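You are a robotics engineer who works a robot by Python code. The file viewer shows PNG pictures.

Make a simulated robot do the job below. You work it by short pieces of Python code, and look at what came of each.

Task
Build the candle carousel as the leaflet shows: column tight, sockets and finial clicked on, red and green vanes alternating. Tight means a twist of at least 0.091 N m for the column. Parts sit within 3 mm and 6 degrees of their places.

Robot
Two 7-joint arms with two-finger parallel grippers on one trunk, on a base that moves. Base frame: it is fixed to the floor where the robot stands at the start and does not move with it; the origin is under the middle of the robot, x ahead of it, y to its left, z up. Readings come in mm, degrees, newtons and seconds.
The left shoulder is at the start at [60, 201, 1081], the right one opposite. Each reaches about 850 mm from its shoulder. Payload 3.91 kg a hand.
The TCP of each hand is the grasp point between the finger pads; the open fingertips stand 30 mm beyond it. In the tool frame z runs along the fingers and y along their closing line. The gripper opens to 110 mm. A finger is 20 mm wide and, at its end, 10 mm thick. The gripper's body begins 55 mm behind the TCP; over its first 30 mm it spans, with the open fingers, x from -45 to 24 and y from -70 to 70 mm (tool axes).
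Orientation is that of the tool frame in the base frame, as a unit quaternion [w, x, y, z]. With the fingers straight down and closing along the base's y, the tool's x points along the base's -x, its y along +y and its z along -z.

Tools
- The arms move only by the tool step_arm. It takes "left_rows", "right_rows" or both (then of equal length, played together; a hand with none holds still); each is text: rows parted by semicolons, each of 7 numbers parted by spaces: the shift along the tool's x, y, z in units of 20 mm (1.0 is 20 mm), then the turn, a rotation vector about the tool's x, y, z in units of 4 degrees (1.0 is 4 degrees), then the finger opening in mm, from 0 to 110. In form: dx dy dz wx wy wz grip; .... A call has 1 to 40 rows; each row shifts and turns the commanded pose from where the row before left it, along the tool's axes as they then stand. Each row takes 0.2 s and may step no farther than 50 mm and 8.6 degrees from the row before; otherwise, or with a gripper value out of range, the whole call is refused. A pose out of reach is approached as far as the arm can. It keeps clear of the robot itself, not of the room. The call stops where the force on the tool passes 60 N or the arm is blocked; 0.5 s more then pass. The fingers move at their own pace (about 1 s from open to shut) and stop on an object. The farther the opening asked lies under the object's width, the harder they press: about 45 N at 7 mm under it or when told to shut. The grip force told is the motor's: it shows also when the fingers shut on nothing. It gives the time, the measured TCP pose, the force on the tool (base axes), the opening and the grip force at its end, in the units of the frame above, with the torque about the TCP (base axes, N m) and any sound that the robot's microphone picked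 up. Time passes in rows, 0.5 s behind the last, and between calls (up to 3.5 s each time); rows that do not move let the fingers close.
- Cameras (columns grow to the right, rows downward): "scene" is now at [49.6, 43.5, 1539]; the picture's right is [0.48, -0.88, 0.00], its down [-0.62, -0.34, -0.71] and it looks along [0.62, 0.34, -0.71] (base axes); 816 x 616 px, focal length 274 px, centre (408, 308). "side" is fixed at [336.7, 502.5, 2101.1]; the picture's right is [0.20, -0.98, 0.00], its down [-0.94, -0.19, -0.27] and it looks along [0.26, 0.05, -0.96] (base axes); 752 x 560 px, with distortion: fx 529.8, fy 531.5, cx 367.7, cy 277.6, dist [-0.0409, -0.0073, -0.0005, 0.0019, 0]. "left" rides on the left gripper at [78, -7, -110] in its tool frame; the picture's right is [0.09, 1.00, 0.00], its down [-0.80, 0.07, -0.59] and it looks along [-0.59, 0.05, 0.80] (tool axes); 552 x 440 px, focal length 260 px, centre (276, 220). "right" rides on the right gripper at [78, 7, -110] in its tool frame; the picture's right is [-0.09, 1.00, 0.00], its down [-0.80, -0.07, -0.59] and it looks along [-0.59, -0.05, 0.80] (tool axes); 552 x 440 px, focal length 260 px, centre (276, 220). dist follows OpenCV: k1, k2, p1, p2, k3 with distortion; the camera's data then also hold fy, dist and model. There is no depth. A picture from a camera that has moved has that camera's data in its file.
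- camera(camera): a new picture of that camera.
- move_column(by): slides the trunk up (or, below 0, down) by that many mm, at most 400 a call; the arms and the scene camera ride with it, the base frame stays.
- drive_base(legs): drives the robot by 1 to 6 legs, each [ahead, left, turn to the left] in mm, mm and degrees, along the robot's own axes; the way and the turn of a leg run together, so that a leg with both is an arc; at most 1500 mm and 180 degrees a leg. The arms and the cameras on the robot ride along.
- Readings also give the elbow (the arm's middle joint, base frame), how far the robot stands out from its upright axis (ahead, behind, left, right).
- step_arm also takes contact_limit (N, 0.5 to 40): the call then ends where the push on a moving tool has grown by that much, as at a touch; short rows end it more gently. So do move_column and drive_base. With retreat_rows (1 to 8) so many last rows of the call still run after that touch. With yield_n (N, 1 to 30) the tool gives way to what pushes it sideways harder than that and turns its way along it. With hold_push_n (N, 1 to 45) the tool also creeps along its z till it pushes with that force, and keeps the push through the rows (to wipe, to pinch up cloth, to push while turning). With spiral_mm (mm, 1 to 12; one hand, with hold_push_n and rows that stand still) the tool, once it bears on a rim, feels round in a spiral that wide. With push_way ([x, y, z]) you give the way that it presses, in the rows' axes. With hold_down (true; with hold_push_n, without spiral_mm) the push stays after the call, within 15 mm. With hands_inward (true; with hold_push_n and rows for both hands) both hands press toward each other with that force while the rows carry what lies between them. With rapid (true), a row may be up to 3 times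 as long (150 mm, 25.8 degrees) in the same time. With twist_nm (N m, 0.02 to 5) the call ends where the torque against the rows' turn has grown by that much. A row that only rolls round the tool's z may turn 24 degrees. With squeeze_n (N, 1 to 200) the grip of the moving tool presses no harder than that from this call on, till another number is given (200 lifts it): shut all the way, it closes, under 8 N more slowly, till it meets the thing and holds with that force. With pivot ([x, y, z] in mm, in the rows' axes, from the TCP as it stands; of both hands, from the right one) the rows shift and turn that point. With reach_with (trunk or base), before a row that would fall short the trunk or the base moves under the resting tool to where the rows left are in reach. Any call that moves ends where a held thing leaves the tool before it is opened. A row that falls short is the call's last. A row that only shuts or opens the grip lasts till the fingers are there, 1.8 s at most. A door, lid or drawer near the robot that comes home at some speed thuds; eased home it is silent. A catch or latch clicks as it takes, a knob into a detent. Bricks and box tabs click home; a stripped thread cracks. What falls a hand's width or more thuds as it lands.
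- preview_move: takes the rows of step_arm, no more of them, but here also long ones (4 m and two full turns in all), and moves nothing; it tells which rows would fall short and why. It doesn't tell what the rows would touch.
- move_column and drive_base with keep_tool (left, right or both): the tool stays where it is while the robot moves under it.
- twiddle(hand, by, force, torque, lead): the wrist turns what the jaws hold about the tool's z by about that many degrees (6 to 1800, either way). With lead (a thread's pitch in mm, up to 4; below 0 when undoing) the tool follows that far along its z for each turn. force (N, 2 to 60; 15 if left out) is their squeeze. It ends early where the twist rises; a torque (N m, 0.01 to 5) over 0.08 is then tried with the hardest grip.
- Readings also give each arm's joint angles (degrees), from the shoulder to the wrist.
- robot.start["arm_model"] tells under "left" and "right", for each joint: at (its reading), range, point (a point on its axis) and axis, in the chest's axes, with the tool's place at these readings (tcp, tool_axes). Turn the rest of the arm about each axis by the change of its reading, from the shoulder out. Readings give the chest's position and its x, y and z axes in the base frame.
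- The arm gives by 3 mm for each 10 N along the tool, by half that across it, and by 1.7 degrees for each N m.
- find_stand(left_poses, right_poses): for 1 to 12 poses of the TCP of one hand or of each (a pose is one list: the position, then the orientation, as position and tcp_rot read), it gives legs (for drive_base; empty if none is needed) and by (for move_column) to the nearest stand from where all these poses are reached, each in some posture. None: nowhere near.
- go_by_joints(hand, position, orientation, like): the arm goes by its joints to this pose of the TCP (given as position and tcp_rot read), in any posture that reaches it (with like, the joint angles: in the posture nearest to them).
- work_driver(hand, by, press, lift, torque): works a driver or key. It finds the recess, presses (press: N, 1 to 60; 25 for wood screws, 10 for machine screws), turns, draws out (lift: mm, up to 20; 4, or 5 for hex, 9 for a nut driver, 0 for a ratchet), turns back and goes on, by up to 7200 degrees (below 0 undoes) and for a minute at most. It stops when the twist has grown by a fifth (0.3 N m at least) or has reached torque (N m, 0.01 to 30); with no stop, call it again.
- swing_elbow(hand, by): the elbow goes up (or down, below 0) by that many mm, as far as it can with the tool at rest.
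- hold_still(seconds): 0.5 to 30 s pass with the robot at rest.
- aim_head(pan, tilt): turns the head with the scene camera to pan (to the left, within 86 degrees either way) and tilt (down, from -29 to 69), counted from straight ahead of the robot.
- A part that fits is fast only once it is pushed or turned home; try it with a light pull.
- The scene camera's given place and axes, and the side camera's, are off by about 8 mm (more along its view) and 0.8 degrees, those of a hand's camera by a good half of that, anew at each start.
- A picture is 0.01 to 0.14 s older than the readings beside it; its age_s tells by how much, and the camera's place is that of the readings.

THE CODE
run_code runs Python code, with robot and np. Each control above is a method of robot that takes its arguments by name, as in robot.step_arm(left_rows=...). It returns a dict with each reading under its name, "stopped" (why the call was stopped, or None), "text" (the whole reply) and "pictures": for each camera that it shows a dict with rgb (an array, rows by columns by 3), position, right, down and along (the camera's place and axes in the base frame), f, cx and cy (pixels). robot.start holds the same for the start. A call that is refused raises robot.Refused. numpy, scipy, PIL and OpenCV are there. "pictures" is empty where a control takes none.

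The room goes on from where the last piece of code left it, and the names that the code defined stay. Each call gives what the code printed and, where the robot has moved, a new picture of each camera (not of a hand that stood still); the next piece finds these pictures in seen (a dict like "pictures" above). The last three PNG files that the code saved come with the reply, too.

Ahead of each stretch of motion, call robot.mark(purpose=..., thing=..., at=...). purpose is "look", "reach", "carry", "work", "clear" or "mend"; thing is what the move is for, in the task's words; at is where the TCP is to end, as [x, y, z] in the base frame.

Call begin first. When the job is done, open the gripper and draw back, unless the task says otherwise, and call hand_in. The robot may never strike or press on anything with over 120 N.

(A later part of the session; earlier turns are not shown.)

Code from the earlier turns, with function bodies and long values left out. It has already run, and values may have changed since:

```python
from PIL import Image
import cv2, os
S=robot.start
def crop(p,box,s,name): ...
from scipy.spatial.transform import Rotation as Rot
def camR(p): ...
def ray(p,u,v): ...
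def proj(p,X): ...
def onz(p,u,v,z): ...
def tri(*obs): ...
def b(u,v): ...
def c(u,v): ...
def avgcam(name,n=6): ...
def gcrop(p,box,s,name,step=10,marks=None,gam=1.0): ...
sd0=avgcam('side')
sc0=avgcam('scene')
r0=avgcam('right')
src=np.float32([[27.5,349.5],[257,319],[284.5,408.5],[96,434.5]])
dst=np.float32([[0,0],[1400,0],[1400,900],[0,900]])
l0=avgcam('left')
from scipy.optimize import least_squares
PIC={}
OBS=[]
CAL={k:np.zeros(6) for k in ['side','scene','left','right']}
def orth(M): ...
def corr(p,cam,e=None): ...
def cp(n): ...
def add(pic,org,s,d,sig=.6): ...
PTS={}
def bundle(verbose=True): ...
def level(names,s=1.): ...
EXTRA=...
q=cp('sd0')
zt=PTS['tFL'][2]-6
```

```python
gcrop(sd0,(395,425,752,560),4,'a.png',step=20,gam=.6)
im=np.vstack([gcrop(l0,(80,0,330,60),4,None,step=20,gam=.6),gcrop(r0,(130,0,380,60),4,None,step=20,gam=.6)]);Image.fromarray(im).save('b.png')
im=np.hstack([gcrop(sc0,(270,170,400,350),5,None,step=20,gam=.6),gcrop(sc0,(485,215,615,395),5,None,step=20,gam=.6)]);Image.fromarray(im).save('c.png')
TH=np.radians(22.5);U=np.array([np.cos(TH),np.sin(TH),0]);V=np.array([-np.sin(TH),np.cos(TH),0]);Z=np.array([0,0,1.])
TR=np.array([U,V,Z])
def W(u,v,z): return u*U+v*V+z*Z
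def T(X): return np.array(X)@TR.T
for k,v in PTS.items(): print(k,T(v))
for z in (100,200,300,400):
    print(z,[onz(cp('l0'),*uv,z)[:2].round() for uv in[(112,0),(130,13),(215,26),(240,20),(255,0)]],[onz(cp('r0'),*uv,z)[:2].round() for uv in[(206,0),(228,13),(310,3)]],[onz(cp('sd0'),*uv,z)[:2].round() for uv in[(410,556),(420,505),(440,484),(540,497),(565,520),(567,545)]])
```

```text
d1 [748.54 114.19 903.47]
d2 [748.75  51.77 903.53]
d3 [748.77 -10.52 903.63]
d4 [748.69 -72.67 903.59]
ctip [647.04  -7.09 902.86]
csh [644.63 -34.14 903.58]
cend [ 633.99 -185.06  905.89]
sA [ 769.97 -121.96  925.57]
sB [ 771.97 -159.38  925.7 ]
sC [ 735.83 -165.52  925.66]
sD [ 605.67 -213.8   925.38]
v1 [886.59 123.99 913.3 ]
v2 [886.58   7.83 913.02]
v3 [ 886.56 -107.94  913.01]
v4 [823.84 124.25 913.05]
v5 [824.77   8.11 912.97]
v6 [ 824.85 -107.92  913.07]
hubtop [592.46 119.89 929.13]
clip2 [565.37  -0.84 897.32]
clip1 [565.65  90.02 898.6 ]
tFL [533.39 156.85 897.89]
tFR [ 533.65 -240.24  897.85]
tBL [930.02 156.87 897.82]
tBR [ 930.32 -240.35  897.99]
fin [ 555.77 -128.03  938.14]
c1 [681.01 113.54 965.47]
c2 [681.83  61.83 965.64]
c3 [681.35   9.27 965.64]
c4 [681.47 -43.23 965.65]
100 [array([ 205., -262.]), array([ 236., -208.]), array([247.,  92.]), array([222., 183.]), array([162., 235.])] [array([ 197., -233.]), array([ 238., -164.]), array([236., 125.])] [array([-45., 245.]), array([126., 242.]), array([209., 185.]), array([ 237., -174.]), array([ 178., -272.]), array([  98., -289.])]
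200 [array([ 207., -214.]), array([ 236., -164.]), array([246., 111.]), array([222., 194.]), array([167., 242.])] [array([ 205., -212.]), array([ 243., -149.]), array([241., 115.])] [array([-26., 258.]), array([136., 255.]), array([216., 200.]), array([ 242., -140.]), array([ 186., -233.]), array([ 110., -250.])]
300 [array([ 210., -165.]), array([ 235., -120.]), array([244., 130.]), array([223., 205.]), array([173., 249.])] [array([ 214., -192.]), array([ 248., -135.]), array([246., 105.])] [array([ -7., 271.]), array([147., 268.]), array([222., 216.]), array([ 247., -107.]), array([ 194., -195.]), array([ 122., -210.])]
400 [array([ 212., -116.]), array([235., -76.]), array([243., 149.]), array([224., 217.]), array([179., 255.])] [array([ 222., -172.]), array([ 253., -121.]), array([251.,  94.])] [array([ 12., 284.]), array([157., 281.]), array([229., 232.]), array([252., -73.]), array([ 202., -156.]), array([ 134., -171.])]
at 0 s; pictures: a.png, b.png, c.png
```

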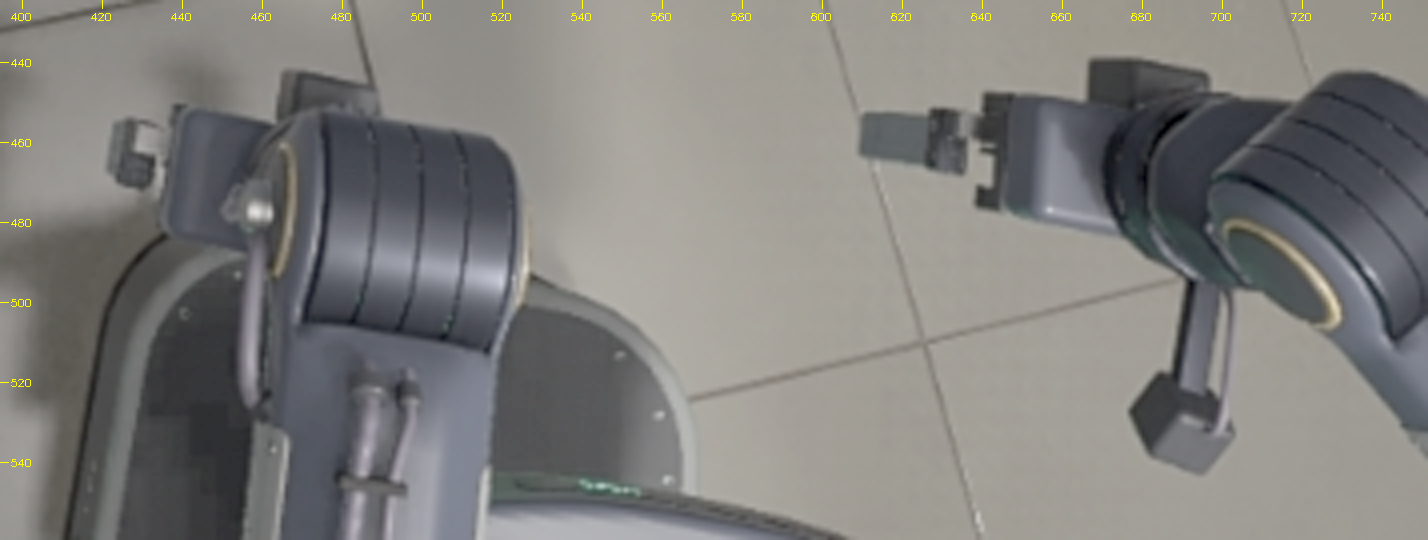

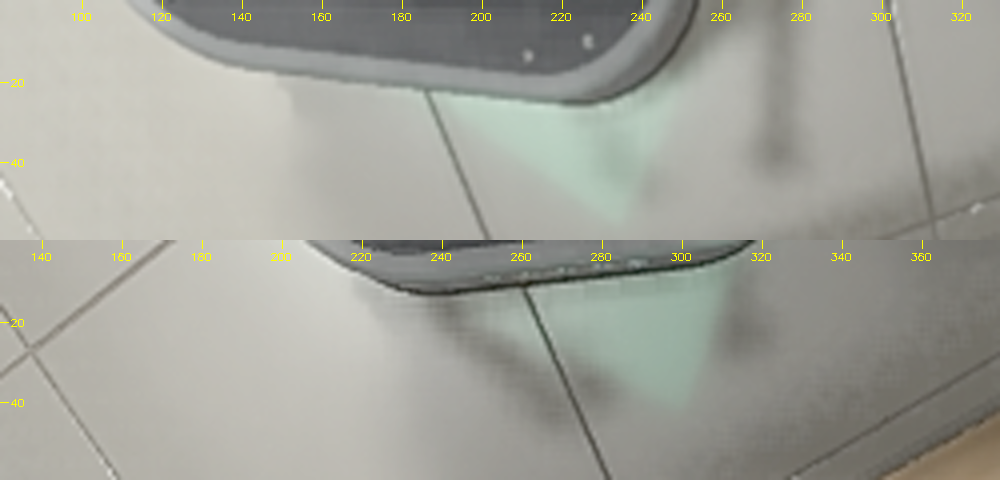

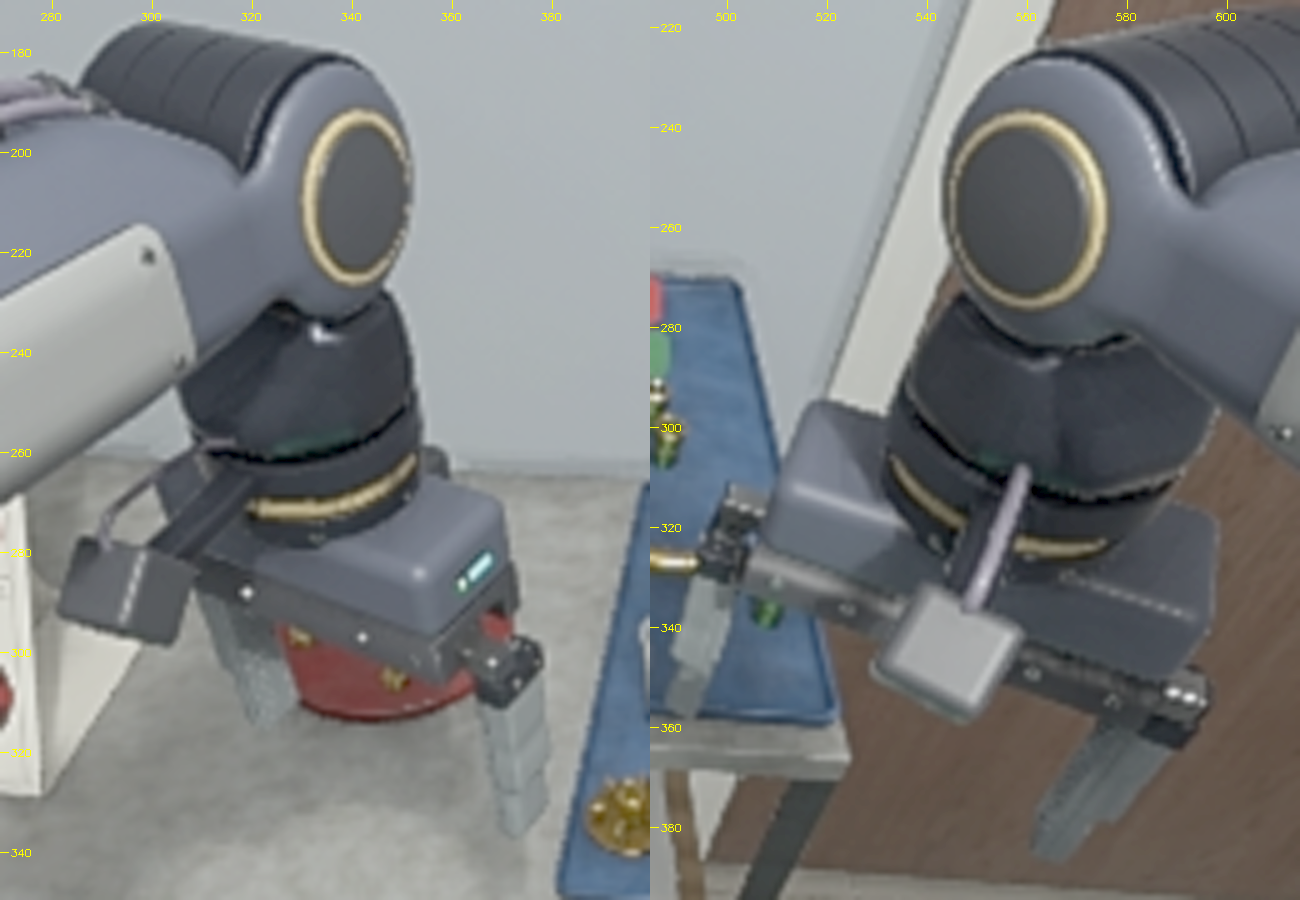

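```python
gcrop(sd0,(520,130,752,320),5,'a.png',step=20,gam=.7)
gcrop(sd0,(305,275,400,365),12,'b.png',gam=.7)
AM=S['arm_model']
def fk(hand,q,cpos,cR):
    m=AM[hand];R=np.eye(3);t=np.zeros(3);pts=[]
    for i in range(7):
        a=np.array(m['axis'][i]);a=a/np.linalg.norm(a);p=np.array(m['point'][i])
        pts.append(R@p+t)
        Ri=Rot.from_rotvec(a*np.radians(q[i]-m['at'][i])).as_matrix()
        t=t+R@(p-Ri@p);R=R@Ri
    return cpos+cR@(R@np.array(m['tcp'])+t), cR@R@np.array(m['tool_axes']).T, cpos+np.array(pts)@cR.T
def ik(hand,P,R,cpos,cR,q0=None):
    m=AM[hand];rg=np.array(m['range']);q0=np.array(m['at'] if q0 is None else q0,float)
    def f(q):
        p,r,_=fk(hand,q,cpos,cR);return np.r_[p-P,200*Rot.from_matrix(r@R.T).as_rotvec(),.01*(q-q0)]
    s=least_squares(f,np.clip(q0,rg[:,0]+4,rg[:,1]-4),bounds=(rg[:,0]+3,rg[:,1]-3));return s.x,np.linalg.norm(s.fun[:6])
def az(a): return np.cos(np.radians(a))*U+np.sin(np.radians(a))*V
def ori(camaz,tilt=0.):
    # camera side (tool +x) toward table azimuth camaz; tilt>0 leans the wrist toward the camera side
    x=az(camaz);t=np.radians(tilt);z=-Z*np.cos(t)-x*np.sin(t);x2=x*np.cos(t)-Z*np.sin(t)
    return np.array([x2,np.cross(z,x2),z]).T
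def quat(R): 
    q=Rot.from_matrix(R).as_quat();return [float(q[3]),float(q[0]),float(q[1]),float(q[2])]
def qR(q): return Rot.from_quat([q[1],q[2],q[3],q[0]]).as_matrix()
cpos=W(205,235,1081);cR=Rot.from_euler('z',37.5,degrees=True).as_matrix()
for n,P,R in [('v3',W(887,-108,935),ori(270)),('v3b',W(887,-108,935),ori(90)),('v1',W(887,124,935),ori(90)),('sD',W(606,-214,940),ori(200,10)),('hub',W(592,120,940),ori(180)),('fin',W(556,-128,940),ori(180)),('col',W(638,-130,925),ori(270)),('col',W(638,-130,925),ori(90)),('far',W(802,331,935),ori(340,10)),('far',W(802,331,935),ori(19,10)),('lft',W(729,366,935),ori(110,10)),('top',W(748,311,1140),ori(180))]:
    q,e=ik('right',P,R,cpos,cR);print(n,q.round(),round(e,1),T(fk('right',q,cpos,cR)[2][3]).round())
for n,P,R in [('top',W(748,311,1060),ori(150)),('top',W(748,311,1060),ori(180))]:
    q,e=ik('left',P,R,cpos,cR);print(n,q.round(),round(e,1),T(fk('left',q,cpos,cR)[2][3]).round())
```

```text
v3 [ 32.  53.  10.  46. -27.  74. -95.] 0.0 [ 588.  -82. 1225.]
v3b [ 21.  53. -17.  46.  -4.  72.  76.] 0.0 [ 600.  -36. 1238.]
v1 [ -3.  57. -19.  54.  -4.  68.  99.] 0.0 [ 601.   79. 1258.]
sD [ 44.  13. -18. 107.   6.  39. -71.] 0.0 [ 411.  -89. 1371.]
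hub [-14.  19. -13. 127. -26.  38.  38.] 0.0 [ 440.    2. 1390.]
fin [ 16.   6. -33. 123. -16.  37. -22.] 0.0 [ 381.  -57. 1393.]
col [  38.   17.   -3.  109.  -21.   42. -102.] 0.0 [ 434.  -88. 1363.]
col [ 11.  21. -36. 109.  -3.  40.  63.] 0.0 [ 461.  -40. 1371.]
far [  -3.   67.   24.   51.  -34.   80. -117.] 0.0 [ 621.  106. 1214.]
far [-37.  86. -81.  46.  59.  93. 169.] 0.0 [ 529.  300. 1173.]
lft [-38.  62. -22.  70.  -9.  63. 115.] 0.0 [ 510.  228. 1296.]
top [-25.  42.  -2.  58. -17.  89.  40.] 0.0 [ 509.  110. 1352.]
top [-29.  57.   9.  52. -24.  84.  -5.] 0.0 [ 468.  444. 1300.]
top [-31.  57.   5.  52. -21.  83.  24.] 0.0 [ 464.  435. 1304.]
at 0 s; pictures: a.png, b.png
```

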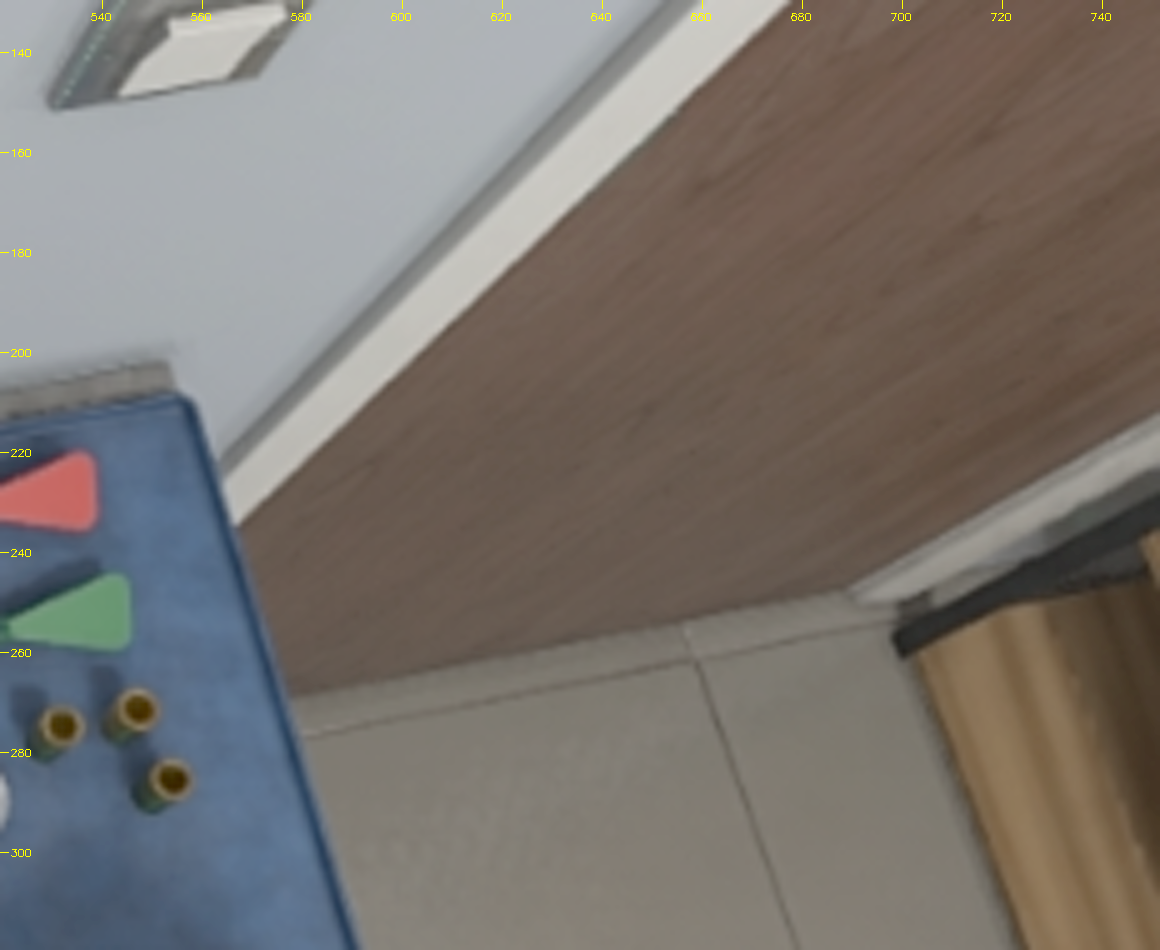

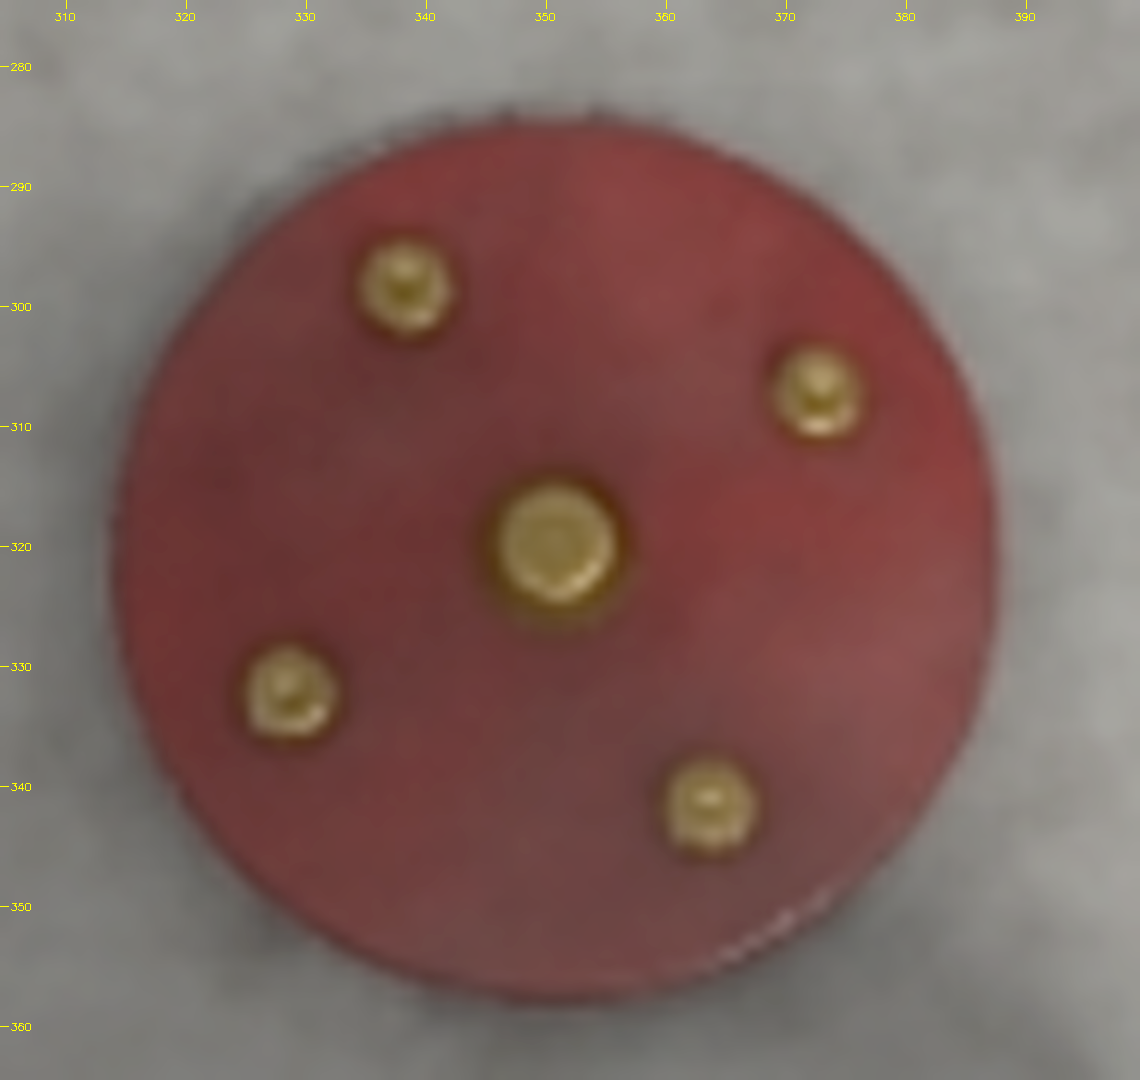

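```python
q=cp('sd0')
print([T(onz(q,*uv,0)) for uv in[(579,268),(689,247.5)]])
print('switch',[ (T(r[0]),r[1]) for r in [tri((q,*a),(cp('sc0'),*b_)) for a,b_ in [((530,150),(471,190)),((573,145),(501,191)),((546,124),(473,159)),((589,119),(504,159))]]])
for n,uv in dict(boss=(350.8,319.7),pF=(338.2,298),pR=(372.7,306.8),pN=(363.7,341),pL=(328.5,331.7),edge1=(313.6,320.5),edge2=(387.6,320.5)).items(): print(n,T(onz(q,*uv,910)))
legs=[[float(W(205,235,0)[0]),float(W(205,235,0)[1]),37.5]]
print(legs)
print(robot.find_stand(right_poses=[list(W(887,-108,935))+quat(ori(90)),list(W(802,331,935))+quat(ori(340,10)),list(W(606,-214,940))+quat(ori(200,10))],left_poses=[list(W(748,311,1060))+quat(ori(160))])['text'])
import inspect
print([m for m in dir(robot) if not m.startswith('_')])
```

```text
[array([ 971.04, -682.64,    0.  ]), array([  972.73, -1184.2 ,     0.  ])]
switch [(array([ 955.63,  -83.56, 1188.3 ]), [1.2, 1.2]), (array([ 952.45, -173.61, 1188.07]), [1.2, 1.2]), (array([ 954.39,  -79.51, 1280.29]), [5.4, 5.4]), (array([ 952.22, -163.94, 1280.74]), [1.5, 1.5])]
boss [745.27 312.46 910.  ]
pF [800.84 332.26 910.  ]
pR [765.89 257.38 910.  ]
pN [691.67 292.27 910.  ]
pL [727.12 367.37 910.  ]
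edge1 [758.84 396.73 910.  ]
edge2 [728.15 229.72 910.  ]
[[99.46469755901768, 295.56179377499575, 37.5]]
legs: None
by: None
['Refused', 'start']
at 0 s; pictures: scene, side
```

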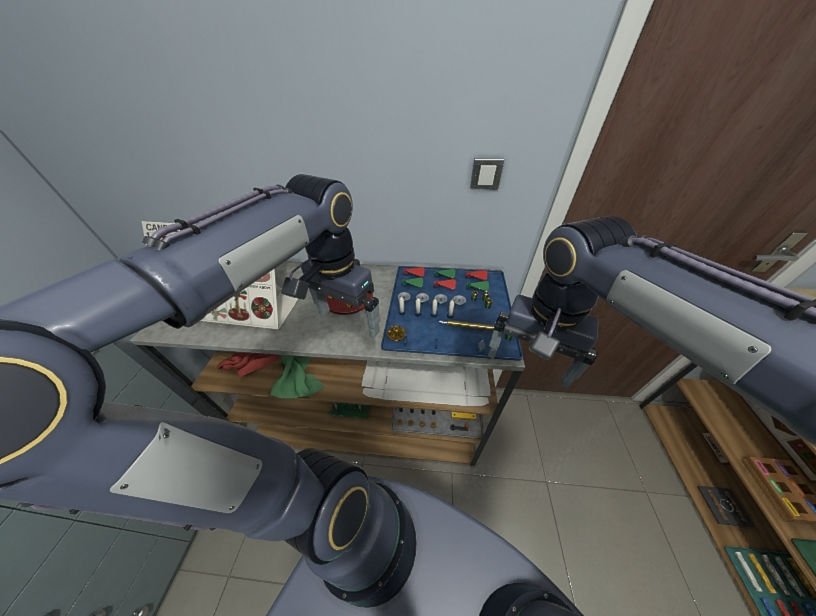

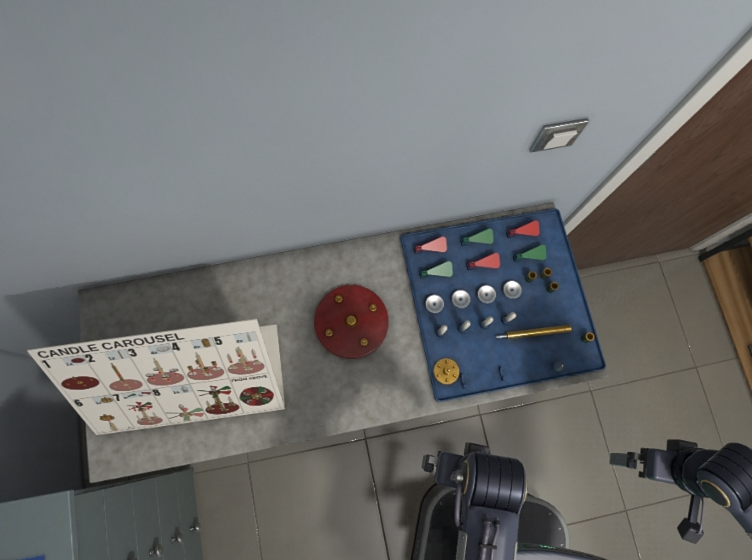

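```python
def arc(cur,goal):
    th=np.radians(goal[2]-cur[2]);h=np.radians(cur[2])
    d=np.array([[np.cos(h),np.sin(h)],[-np.sin(h),np.cos(h)]])@(np.array(goal[:2])-cur[:2])
    if abs(th)>1e-3: d=np.linalg.solve(np.array([[np.sin(th),np.cos(th)-1],[1-np.cos(th),np.sin(th)]])/th,d)
    return [float(d[0]),float(d[1]),float(np.degrees(th))]
def brief(r,hands=('left','right')):
    global LAST;LAST=r
    print('t',r['time'],'stopped',r['stopped'],{k:v for k,v in r.items() if k not in S and k!='pictures'})
    for h in hands:
        R=qR(r[h+'_tcp_rot']);x=T(R[:,0]);z=T(R[:,2])
        print(' ',h,'uvz',T(r[h+'_position']).round(1),'x',x.round(3).tolist(),'z',z.round(3).tolist(),'F',T(r[h+'_contact_force']).round(1),'M',T(r[h+'_wrist_torque']).round(2),'grip',r[h+'_grip_width'],r[h+'_gripper_force'],'q',np.round(r[h+'_joint angles']).tolist(),'elb',T(r[h+'_elbow']).round())
robot.mark(purpose='reach',thing='column',at=W(570,333,1161).tolist())
g=W(150,225,0)
r=robot.drive_base(legs=[arc(np.array(S['robot x, y, heading']),[g[0],g[1],37.5])]);brief(r)
print(r['text'])
cur=np.array(r['robot x, y, heading']);print(T([cur[0],cur[1],0]))
if r['stopped'] is None and abs(T([cur[0],cur[1],0])[0]-150)<30:
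    g=W(207,235,0);r=robot.drive_base(legs=[arc(cur,[g[0],g[1],37.5])]);brief(r)
    r=robot.aim_head(pan=-22,tilt=48);brief(r)
    cur=np.array(r['robot x, y, heading']);print(T([cur[0],cur[1],0]),cur)
```

```text
t 2.5 stopped None {}
  left uvz [ 373.4  613.  1176.7] x [-0.97, -0.241, 0.004] z [-0.004, -0.002, -1.0] F [-0.1  0.2  1.1] M [-0.02 -0.04 -0.04] grip 109.9 0.1 q [4.0, -11.0, 1.0, 102.0, -20.0, 88.0, -2.0] elb [  72.  526. 1397.]
  right uvz [ 518.7  312.4 1162.3] x [-0.97, -0.244, 0.003] z [-0.002, -0.002, -1.0] F [ 0.  -0.4  0.5] M [0.   0.   0.01] grip 109.8 0.1 q [-39.0, 23.0, 4.0, 88.0, -16.0, 84.0, 46.0] elb [ 365.   41. 1402.]
time: 2.5
left_position: [110.4, 709.2, 1176.7]
left_tcp_rot: [-0.002, -0.313, 0.95, -0.001]
left_contact_force: [-0.2, 0.1, 1.1]
left_wrist_torque: [0.0, -0.04, -0.04]
left_grip_width: 109.9
left_gripper_force: 0.1
left_joint angles: [4.0, -11.1, 1.3, 102.2, -19.7, 88.1, -2.2]
left_elbow: [-134.5, 513.3, 1397.3]
right_position: [359.7, 487.1, 1162.3]
right_tcp_rot: [-0.001, -0.314, 0.949, -0.001]
right_contact_force: [0.2, -0.4, 0.5]
right_wrist_torque: [0.0, 0.0, 0.01]
right_grip_width: 109.8
right_gripper_force: 0.1
right_joint angles: [-39.3, 23.2, 3.5, 87.5, -16.1, 83.7, 46.4]
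right_elbow: [321.1, 177.9, 1401.9]
trunk travel left (down, up): [-525.0, 65.0]
robot x, y, heading: [51.4, 266.3, 36.7]
stands out: [431.0, 287.0, 394.0, 299.0]
chest position: [54.0, 267.2, 1081.3]
chest axes: [[0.8038, 0.5949, -0.0012], [-0.5949, 0.8038, -0.0009], [0.0004, 0.0014, 1.0]]
head pan, tilt: [28.5, 44.9]
[149.4  226.36   0.  ]
t 3.8 stopped None {}
  left uvz [ 423.7  624.4 1178. ] x [-0.966, -0.258, 0.003] z [-0.002, -0.002, -1.0] F [-0.4 -0.2  0.3] M [-0.01  0.03  0.02] grip 109.9 0.0 q [4.0, -11.0, 1.0, 102.0, -20.0, 88.0, -2.0] elb [ 124.  532. 1393.]
  right uvz [ 575.   327.4 1161.1] x [-0.966, -0.258, 0.003] z [-0.002, -0.002, -1.0] F [ 1.3 -0.6  0. ] M [ 0.01 -0.02 -0.04] grip 109.8 0.1 q [-39.0, 23.0, 4.0, 88.0, -16.0, 84.0, 46.0] elb [ 424.   57. 1400.]
t 5.4 stopped None {}
  left uvz [ 422.9  624.6 1177.6] x [-0.966, -0.258, 0.001] z [-0.0, -0.002, -1.0] F [ 0.7 -0.1 -1.1] M [ 0.02  0.01 -0.02] grip 109.9 0.0 q [4.0, -11.0, 1.0, 102.0, -20.0, 88.0, -2.0] elb [ 124.  532. 1393.]
  right uvz [ 574.3  328.4 1161.2] x [-0.966, -0.258, 0.003] z [-0.002, -0.002, -1.0] F [-0.2  0.1 -0.1] M [ 0.    0.   -0.03] grip 109.8 0.1 q [-39.0, 23.0, 4.0, 88.0, -16.0, 84.0, 46.0] elb [ 425.   55. 1400.]
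[209.43 232.02   0.  ] [104.7 294.5  37.5]
at 5 s; pictures: scene, right, left, side
```

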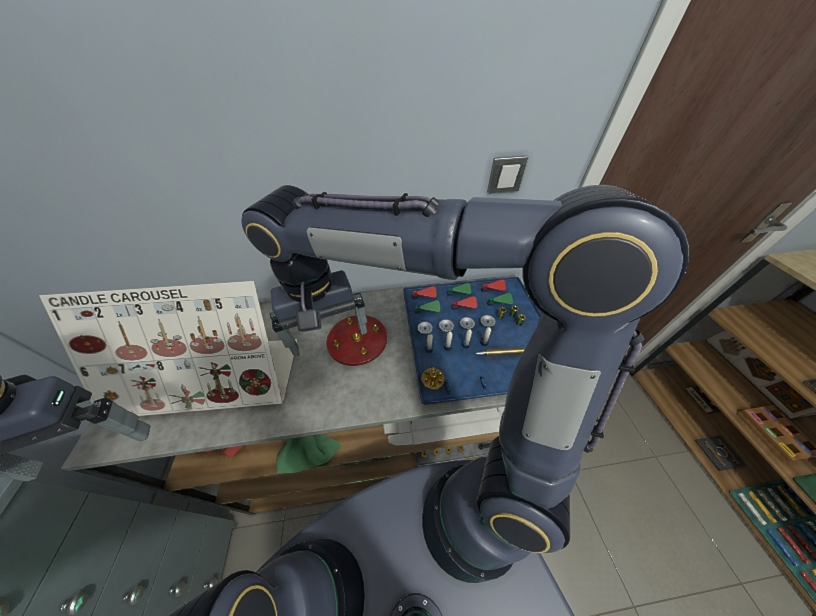

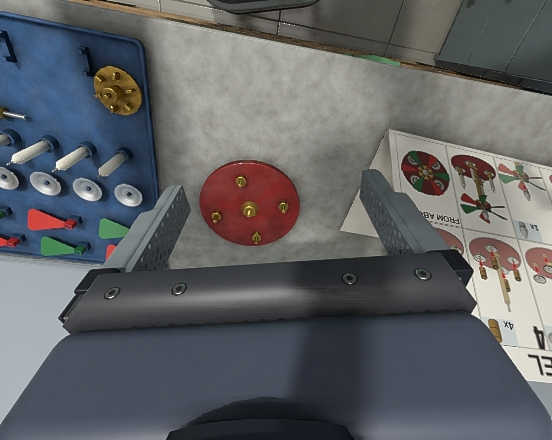

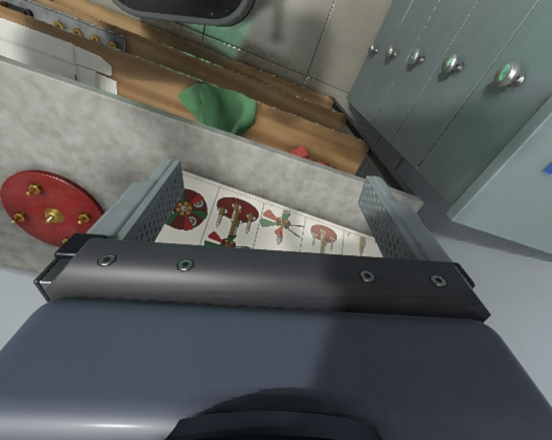

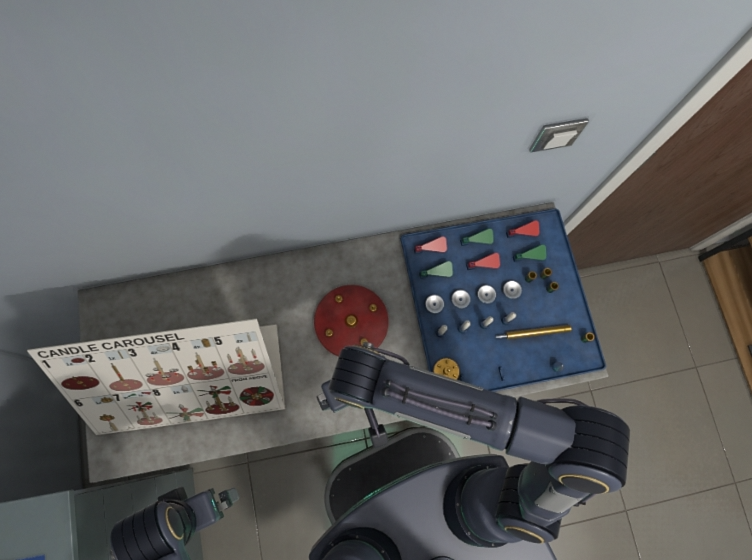

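```python
r1=avgcam('right',4);l1=avgcam('left',4);sc1=avgcam('scene',4)
PIC.update(r1=('right',r1),l1=('left',l1),sc1=('scene',sc1))
im=np.hstack([gcrop(r1,(195,155,305,250),7,None,gam=.8),gcrop(l1,(0,160,110,255),7,None,gam=.8)]);Image.fromarray(im).save('a.png')
gcrop(r1,(0,25,165,265),5,'b.png',gam=.8)
gcrop(sc1,(322,275,535,405),7,'c.png',gam=.8);
```

```text
noise 2.180383483184451
noise 2.9512751573345404
noise 1.0815008485708417
at 5 s; pictures: a.png, b.png, c.png
```

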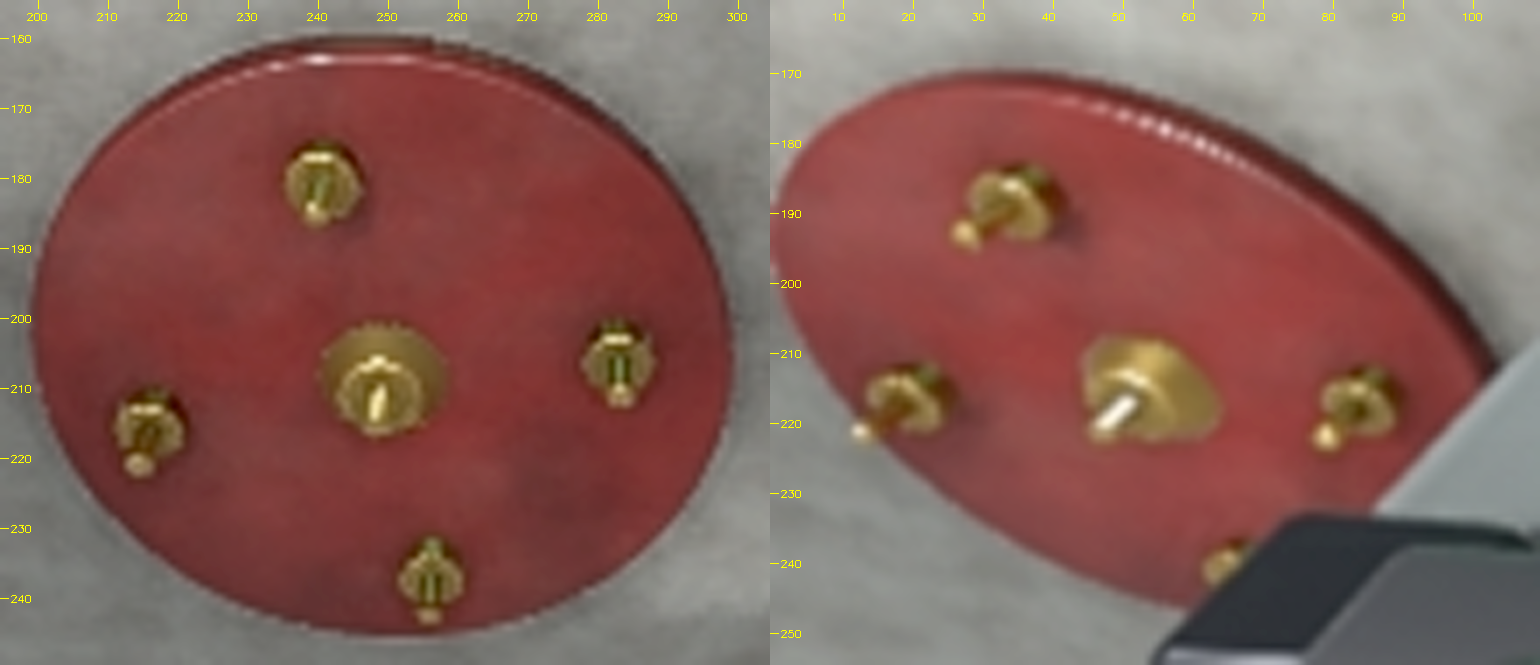

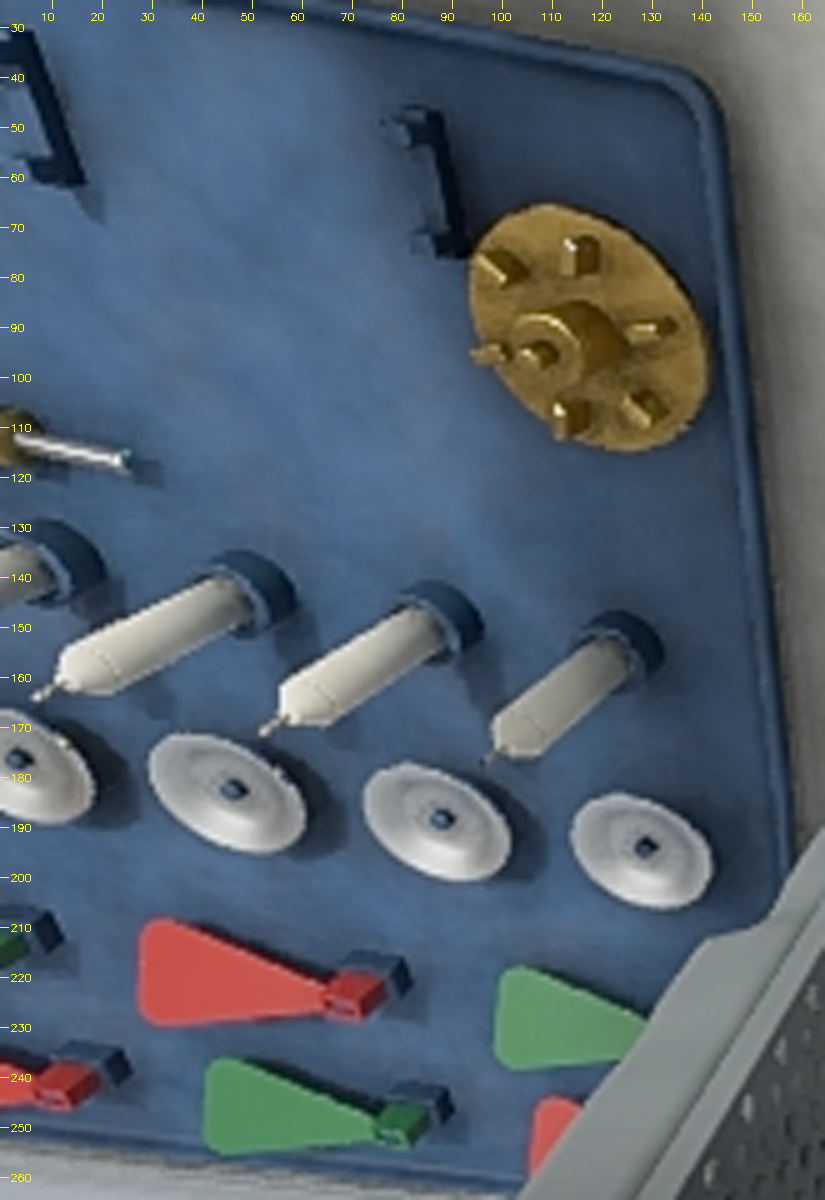

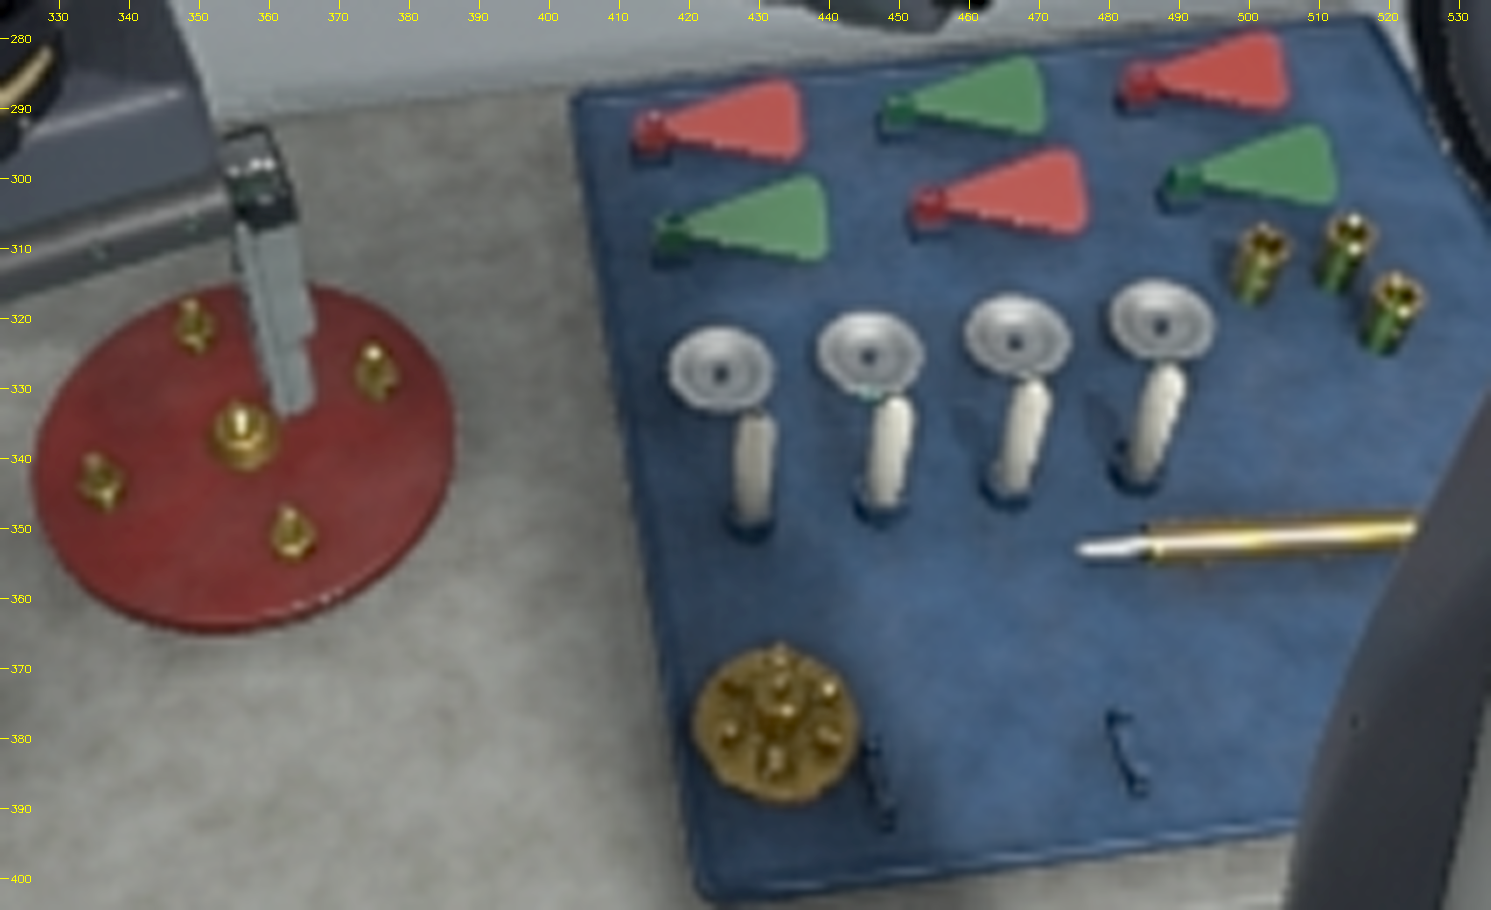

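```python
add('r1',(195,155),7,dict(pN=(317,213),pR=(140,464),pL=(620,394),pF=(430,613),stud=(378,419),bN=(322,186),bR=(151,430),bL=(619,362),bF=(431,579),boss=(380,395)))
add('l1',(0,160),7,{k:(x-770,y) for k,(x,y) in dict(pN=(965,233),pR=(861,431),pL=(1327,436),stud=(1103,427),bN=(1008,207),bR=(905,402),bL=(1358,408),boss=(1131,402)).items()})
add('sd0',(305,275),12,dict(bF=(405,286),bR=(818,392),bN=(711,805),bL=(291,692),boss=(556,541)),.5)
add('r1',(0,25),5,dict(d1=(646,847),d2=(442,819),d3=(234,790),d4=(18,759),ctip=(128,460),hubtop=(529,357),v5=(345,1002),v2=(394,1132),v3=(57,1092)))
add('r1',(0,25),5,dict(c1=(499,750),c2=(284,720),c3=(60,686),tFL=(708,83)),1.)
add('sc1',(322,275),7,dict(d1=(721,373),d2=(868,355),d3=(1015,341),d4=(1161,326),ctip=(1077,550),csh=(1146,545),sA=(1266,241),sB=(1352,231),sC=(1399,292),v1=(653,123),v2=(901,101),v3=(1142,74),v4=(673,225),v5=(931,199),v6=(1184,173),bN=(292,540),bL=(102,485),bR=(377,377),bF=(195,328),boss=(243,431)),.7)
EXTRA+=[level(['pN','pR','pL','pF'],.3),level(['bN','bR','bL','bF'],.3)]
def vert(a,b_,s=.3): return lambda X,E:(X[a]-X[b_])[:2]/s if a in X and b_ in X else np.zeros(0)
EXTRA+=[vert('p'+k,'b'+k) for k in 'NRL']+[vert('stud','boss')]
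bundle()
for k,v in PTS.items(): print(k,T(v))
def toolcam(hand):
    s=1 if hand=='right' else -1
    p=S['pictures'][hand];R=qR(S[hand+'_tcp_rot']);
    return R.T@(p['position']-S[hand+'_position']),orth(camR(p))@R
for h in('left','right'): print(toolcam(h))
im=np.hstack([gcrop(r1,(120,170,200,275),8,None,gam=.6),gcrop(r1,(350,160,450,265),8,None,gam=.6)]);Image.fromarray(im).save('a.png')
im=np.hstack([gcrop(l1,(110,150,195,255),8,None,gam=.7),gcrop(l1,(350,165,445,270),8,None,gam=.7)]);Image.fromarray(im).save('b.png')
```

```text
side [ 1.24 -2.89 -1.25  0.21  0.58 -0.29] +- [4.34 4.61 3.81 0.22 0.21 0.16]
scene [-2.44 -2.74  2.42 -0.03 -0.41  0.91] +- [3.57 3.35 2.96 0.22 0.24 0.17]
left [ 0.9   0.16  0.57 -0.02  0.02 -0.05] +- [1.93 2.07 2.89 0.24 0.23 0.17]
right [ 2.13 -3.19 -4.09  0.16  0.18  0.16] +- [1.63 2.11 2.46 0.22 0.12 0.09]
rms 0.29887438643222564
[('l0', 'hubtop', [-0.8, -2.4])]
d1 [746.23 116.67 907.06]
d2 [746.23  54.38 907.19]
d3 [746.08  -7.42 907.34]
d4 [745.71 -69.42 907.34]
ctip [644.89  -3.7  905.3 ]
csh [642.56 -30.44 906.39]
cend [ 631.34 -181.14  907.93]
sA [ 767.07 -118.6   927.86]
sB [ 768.52 -156.01  927.93]
sC [ 732.74 -161.93  927.93]
sD [ 602.88 -209.64  927.53]
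v1 [883.81 125.82 917.09]
v2 [883.12  10.36 916.52]
v3 [ 882.86 -104.49  916.48]
v4 [821.36 126.28 916.77]
v5 [821.35  10.59 916.64]
v6 [ 821.05 -104.3   916.59]
hubtop [591.54 123.13 931.43]
clip2 [563.89   2.63 899.8 ]
clip1 [564.35  93.2  901.34]
tFL [531.35 159.82 901.11]
tFR [ 530.79 -235.28  900.97]
tBL [927.31 158.34 901.03]
tBR [ 925.42 -236.55  901.15]
fin [ 553.89 -124.36  939.89]
c1 [680.13 116.47 967.82]
c2 [680.6   64.72 967.94]
c3 [680.28  12.59 967.93]
c4 [679.35 -40.09 967.99]
pN [690.3  293.97 922.08]
pR [764.58 258.53 922.1 ]
pL [725.79 368.13 922.08]
stud [745.1  313.1  918.72]
bN [690.31 293.97 908.89]
bR [764.57 258.56 908.85]
bL [725.8  368.13 908.89]
bF [800.04 332.77 908.89]
boss [745.1  313.09 908.3 ]
(array([  78.02,   -6.9 , -109.44]), array([[ 0.09,  1.  , -0.  ],
       [-0.8 ,  0.07, -0.6 ],
       [-0.59,  0.05,  0.8 ]]))
(array([  79.19,    5.36, -111.5 ]), array([[-0.09,  1.  ,  0.  ],
       [-0.8 , -0.07, -0.59],
       [-0.59, -0.05,  0.8 ]]))
at 5 s; pictures: a.png, b.png
```

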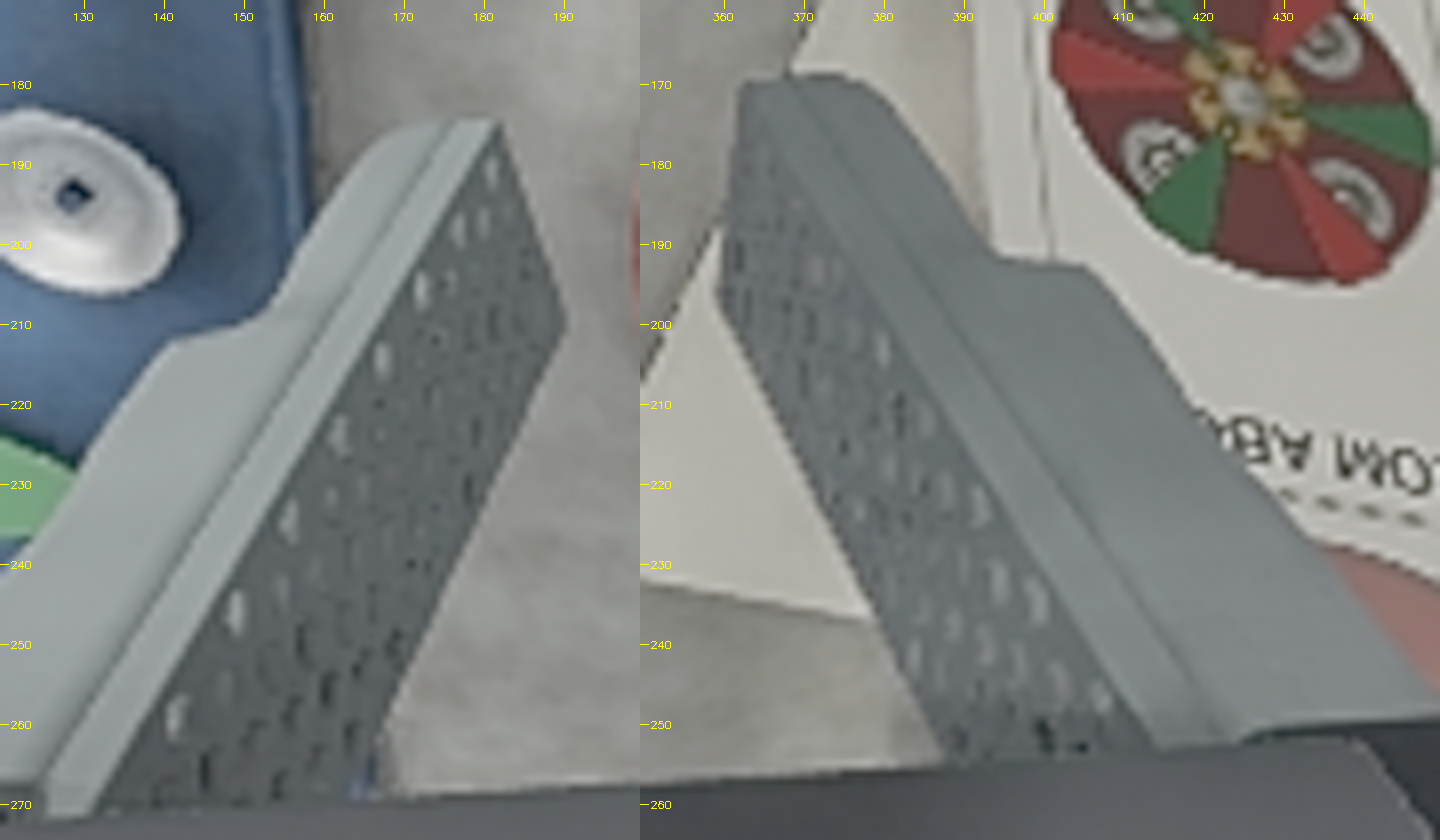

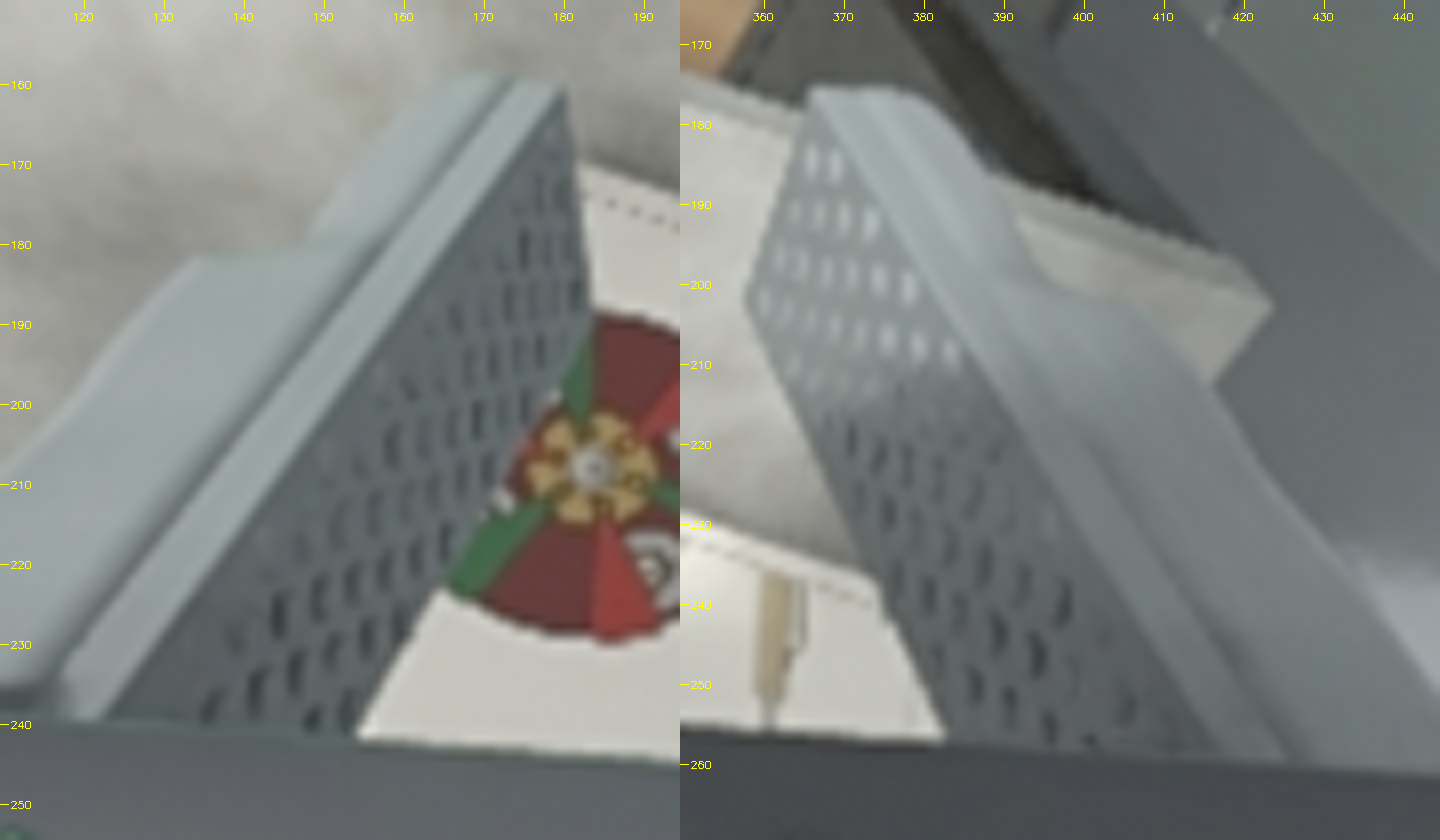

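```python
def nomcam(hand):
    s=1 if hand=='right' else -1
    p,R=toolcam(hand)
    pos=np.array([78,7.*s,-110]);
    return dict(position=pos,right=R[0],down=R[1],along=R[2],f=260.1,cx=276.,cy=220.)
NC={h:nomcam(h) for h in('left','right')}
for h in NC: print(np.round(camR(NC[h]),4).tolist())
def px(org,s,X,Y): return np.array([org[0]+(X+.5)/s-.5,org[1]+(Y+.5)/s-.5])
FO={'right':[((10,-54.9,30),px((120,170),8,499,120)),((-10,-54.9,30),px((120,170),8,567,324)),((10,54.9,30),px((350,160),8,99,83)),((-10,54.9,30),px((350,160),8,77,287))],
    'left':[((10,-54.95,30),px((110,150),8,566,87)),((-10,-54.95,30),px((110,150),8,594,313)),((10,54.95,30),px((350,165),8,128,88)),((-10,54.95,30),px((350,165),8,65,293))]}
FL={'right':[((10,-54.9),px((120,170),8,95,812)),((-10,-54.9),px((120,170),8,388,700)),((10,54.9),px((350,160),8,518,748)),((-10,54.9),px((350,160),8,305,762))],
    'left':[((10,-54.95),px((110,150),8,100,720)),((-10,-54.95),px((110,150),8,357,738)),((10,54.95),px((350,165),8,540,755)),((-10,54.95),px((350,165),8,266,741))]}
def fres(h,e):
    q=corr(NC[h],h,e);r=[proj(q,X)-uv for X,uv in FO[h]]
    for xy,uv in FL[h]:
        a,b_=proj(q,[[*xy,30],[*xy,-20]]);d=(b_-a)/np.linalg.norm(b_-a);r.append([d[0]*(uv-a)[1]-d[1]*(uv-a)[0]])
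    return np.concatenate(r)
for h in NC:
    print(h,'with bundle',fres(h,CAL[h]))
    s=least_squares(lambda e:np.r_[fres(h,e)/.4,e/[2.7,2.7,4,.3,.3,.3]],np.zeros(6));print(s.x,fres(h,s.x))
```

```text
[[0.0876, 0.9962, -0.0002], [-0.8, 0.0702, -0.5959], [-0.5935, 0.0523, 0.8031]]
[[-0.0894, 0.996, 0.001], [-0.8009, -0.0713, -0.5945], [-0.5921, -0.0539, 0.8041]]
left with bundle [ 0.68  2.83  1.32  4.5   2.11  2.87  0.73  5.06  4.75  3.84 -0.6  -0.9 ]
[ 1.99  2.38  0.   -0.1  -0.1   0.03] [-0.36 -0.99  0.42  0.82  0.51 -1.18 -0.68  1.2  -0.07  0.48  0.25 -0.61]
right with bundle [-0.35  2.06  0.34  3.12  0.25  1.77 -0.3   4.78  0.16  2.45 -2.09 -1.85]
[ 1.58 -2.55 -4.3  -0.27  0.36  0.28] [-0.44 -0.79  0.32  0.36  0.16 -1.4  -0.46  1.68 -0.77  1.59  0.09 -0.3 ]
at 5 s; pictures: none, as the robot has not moved
```

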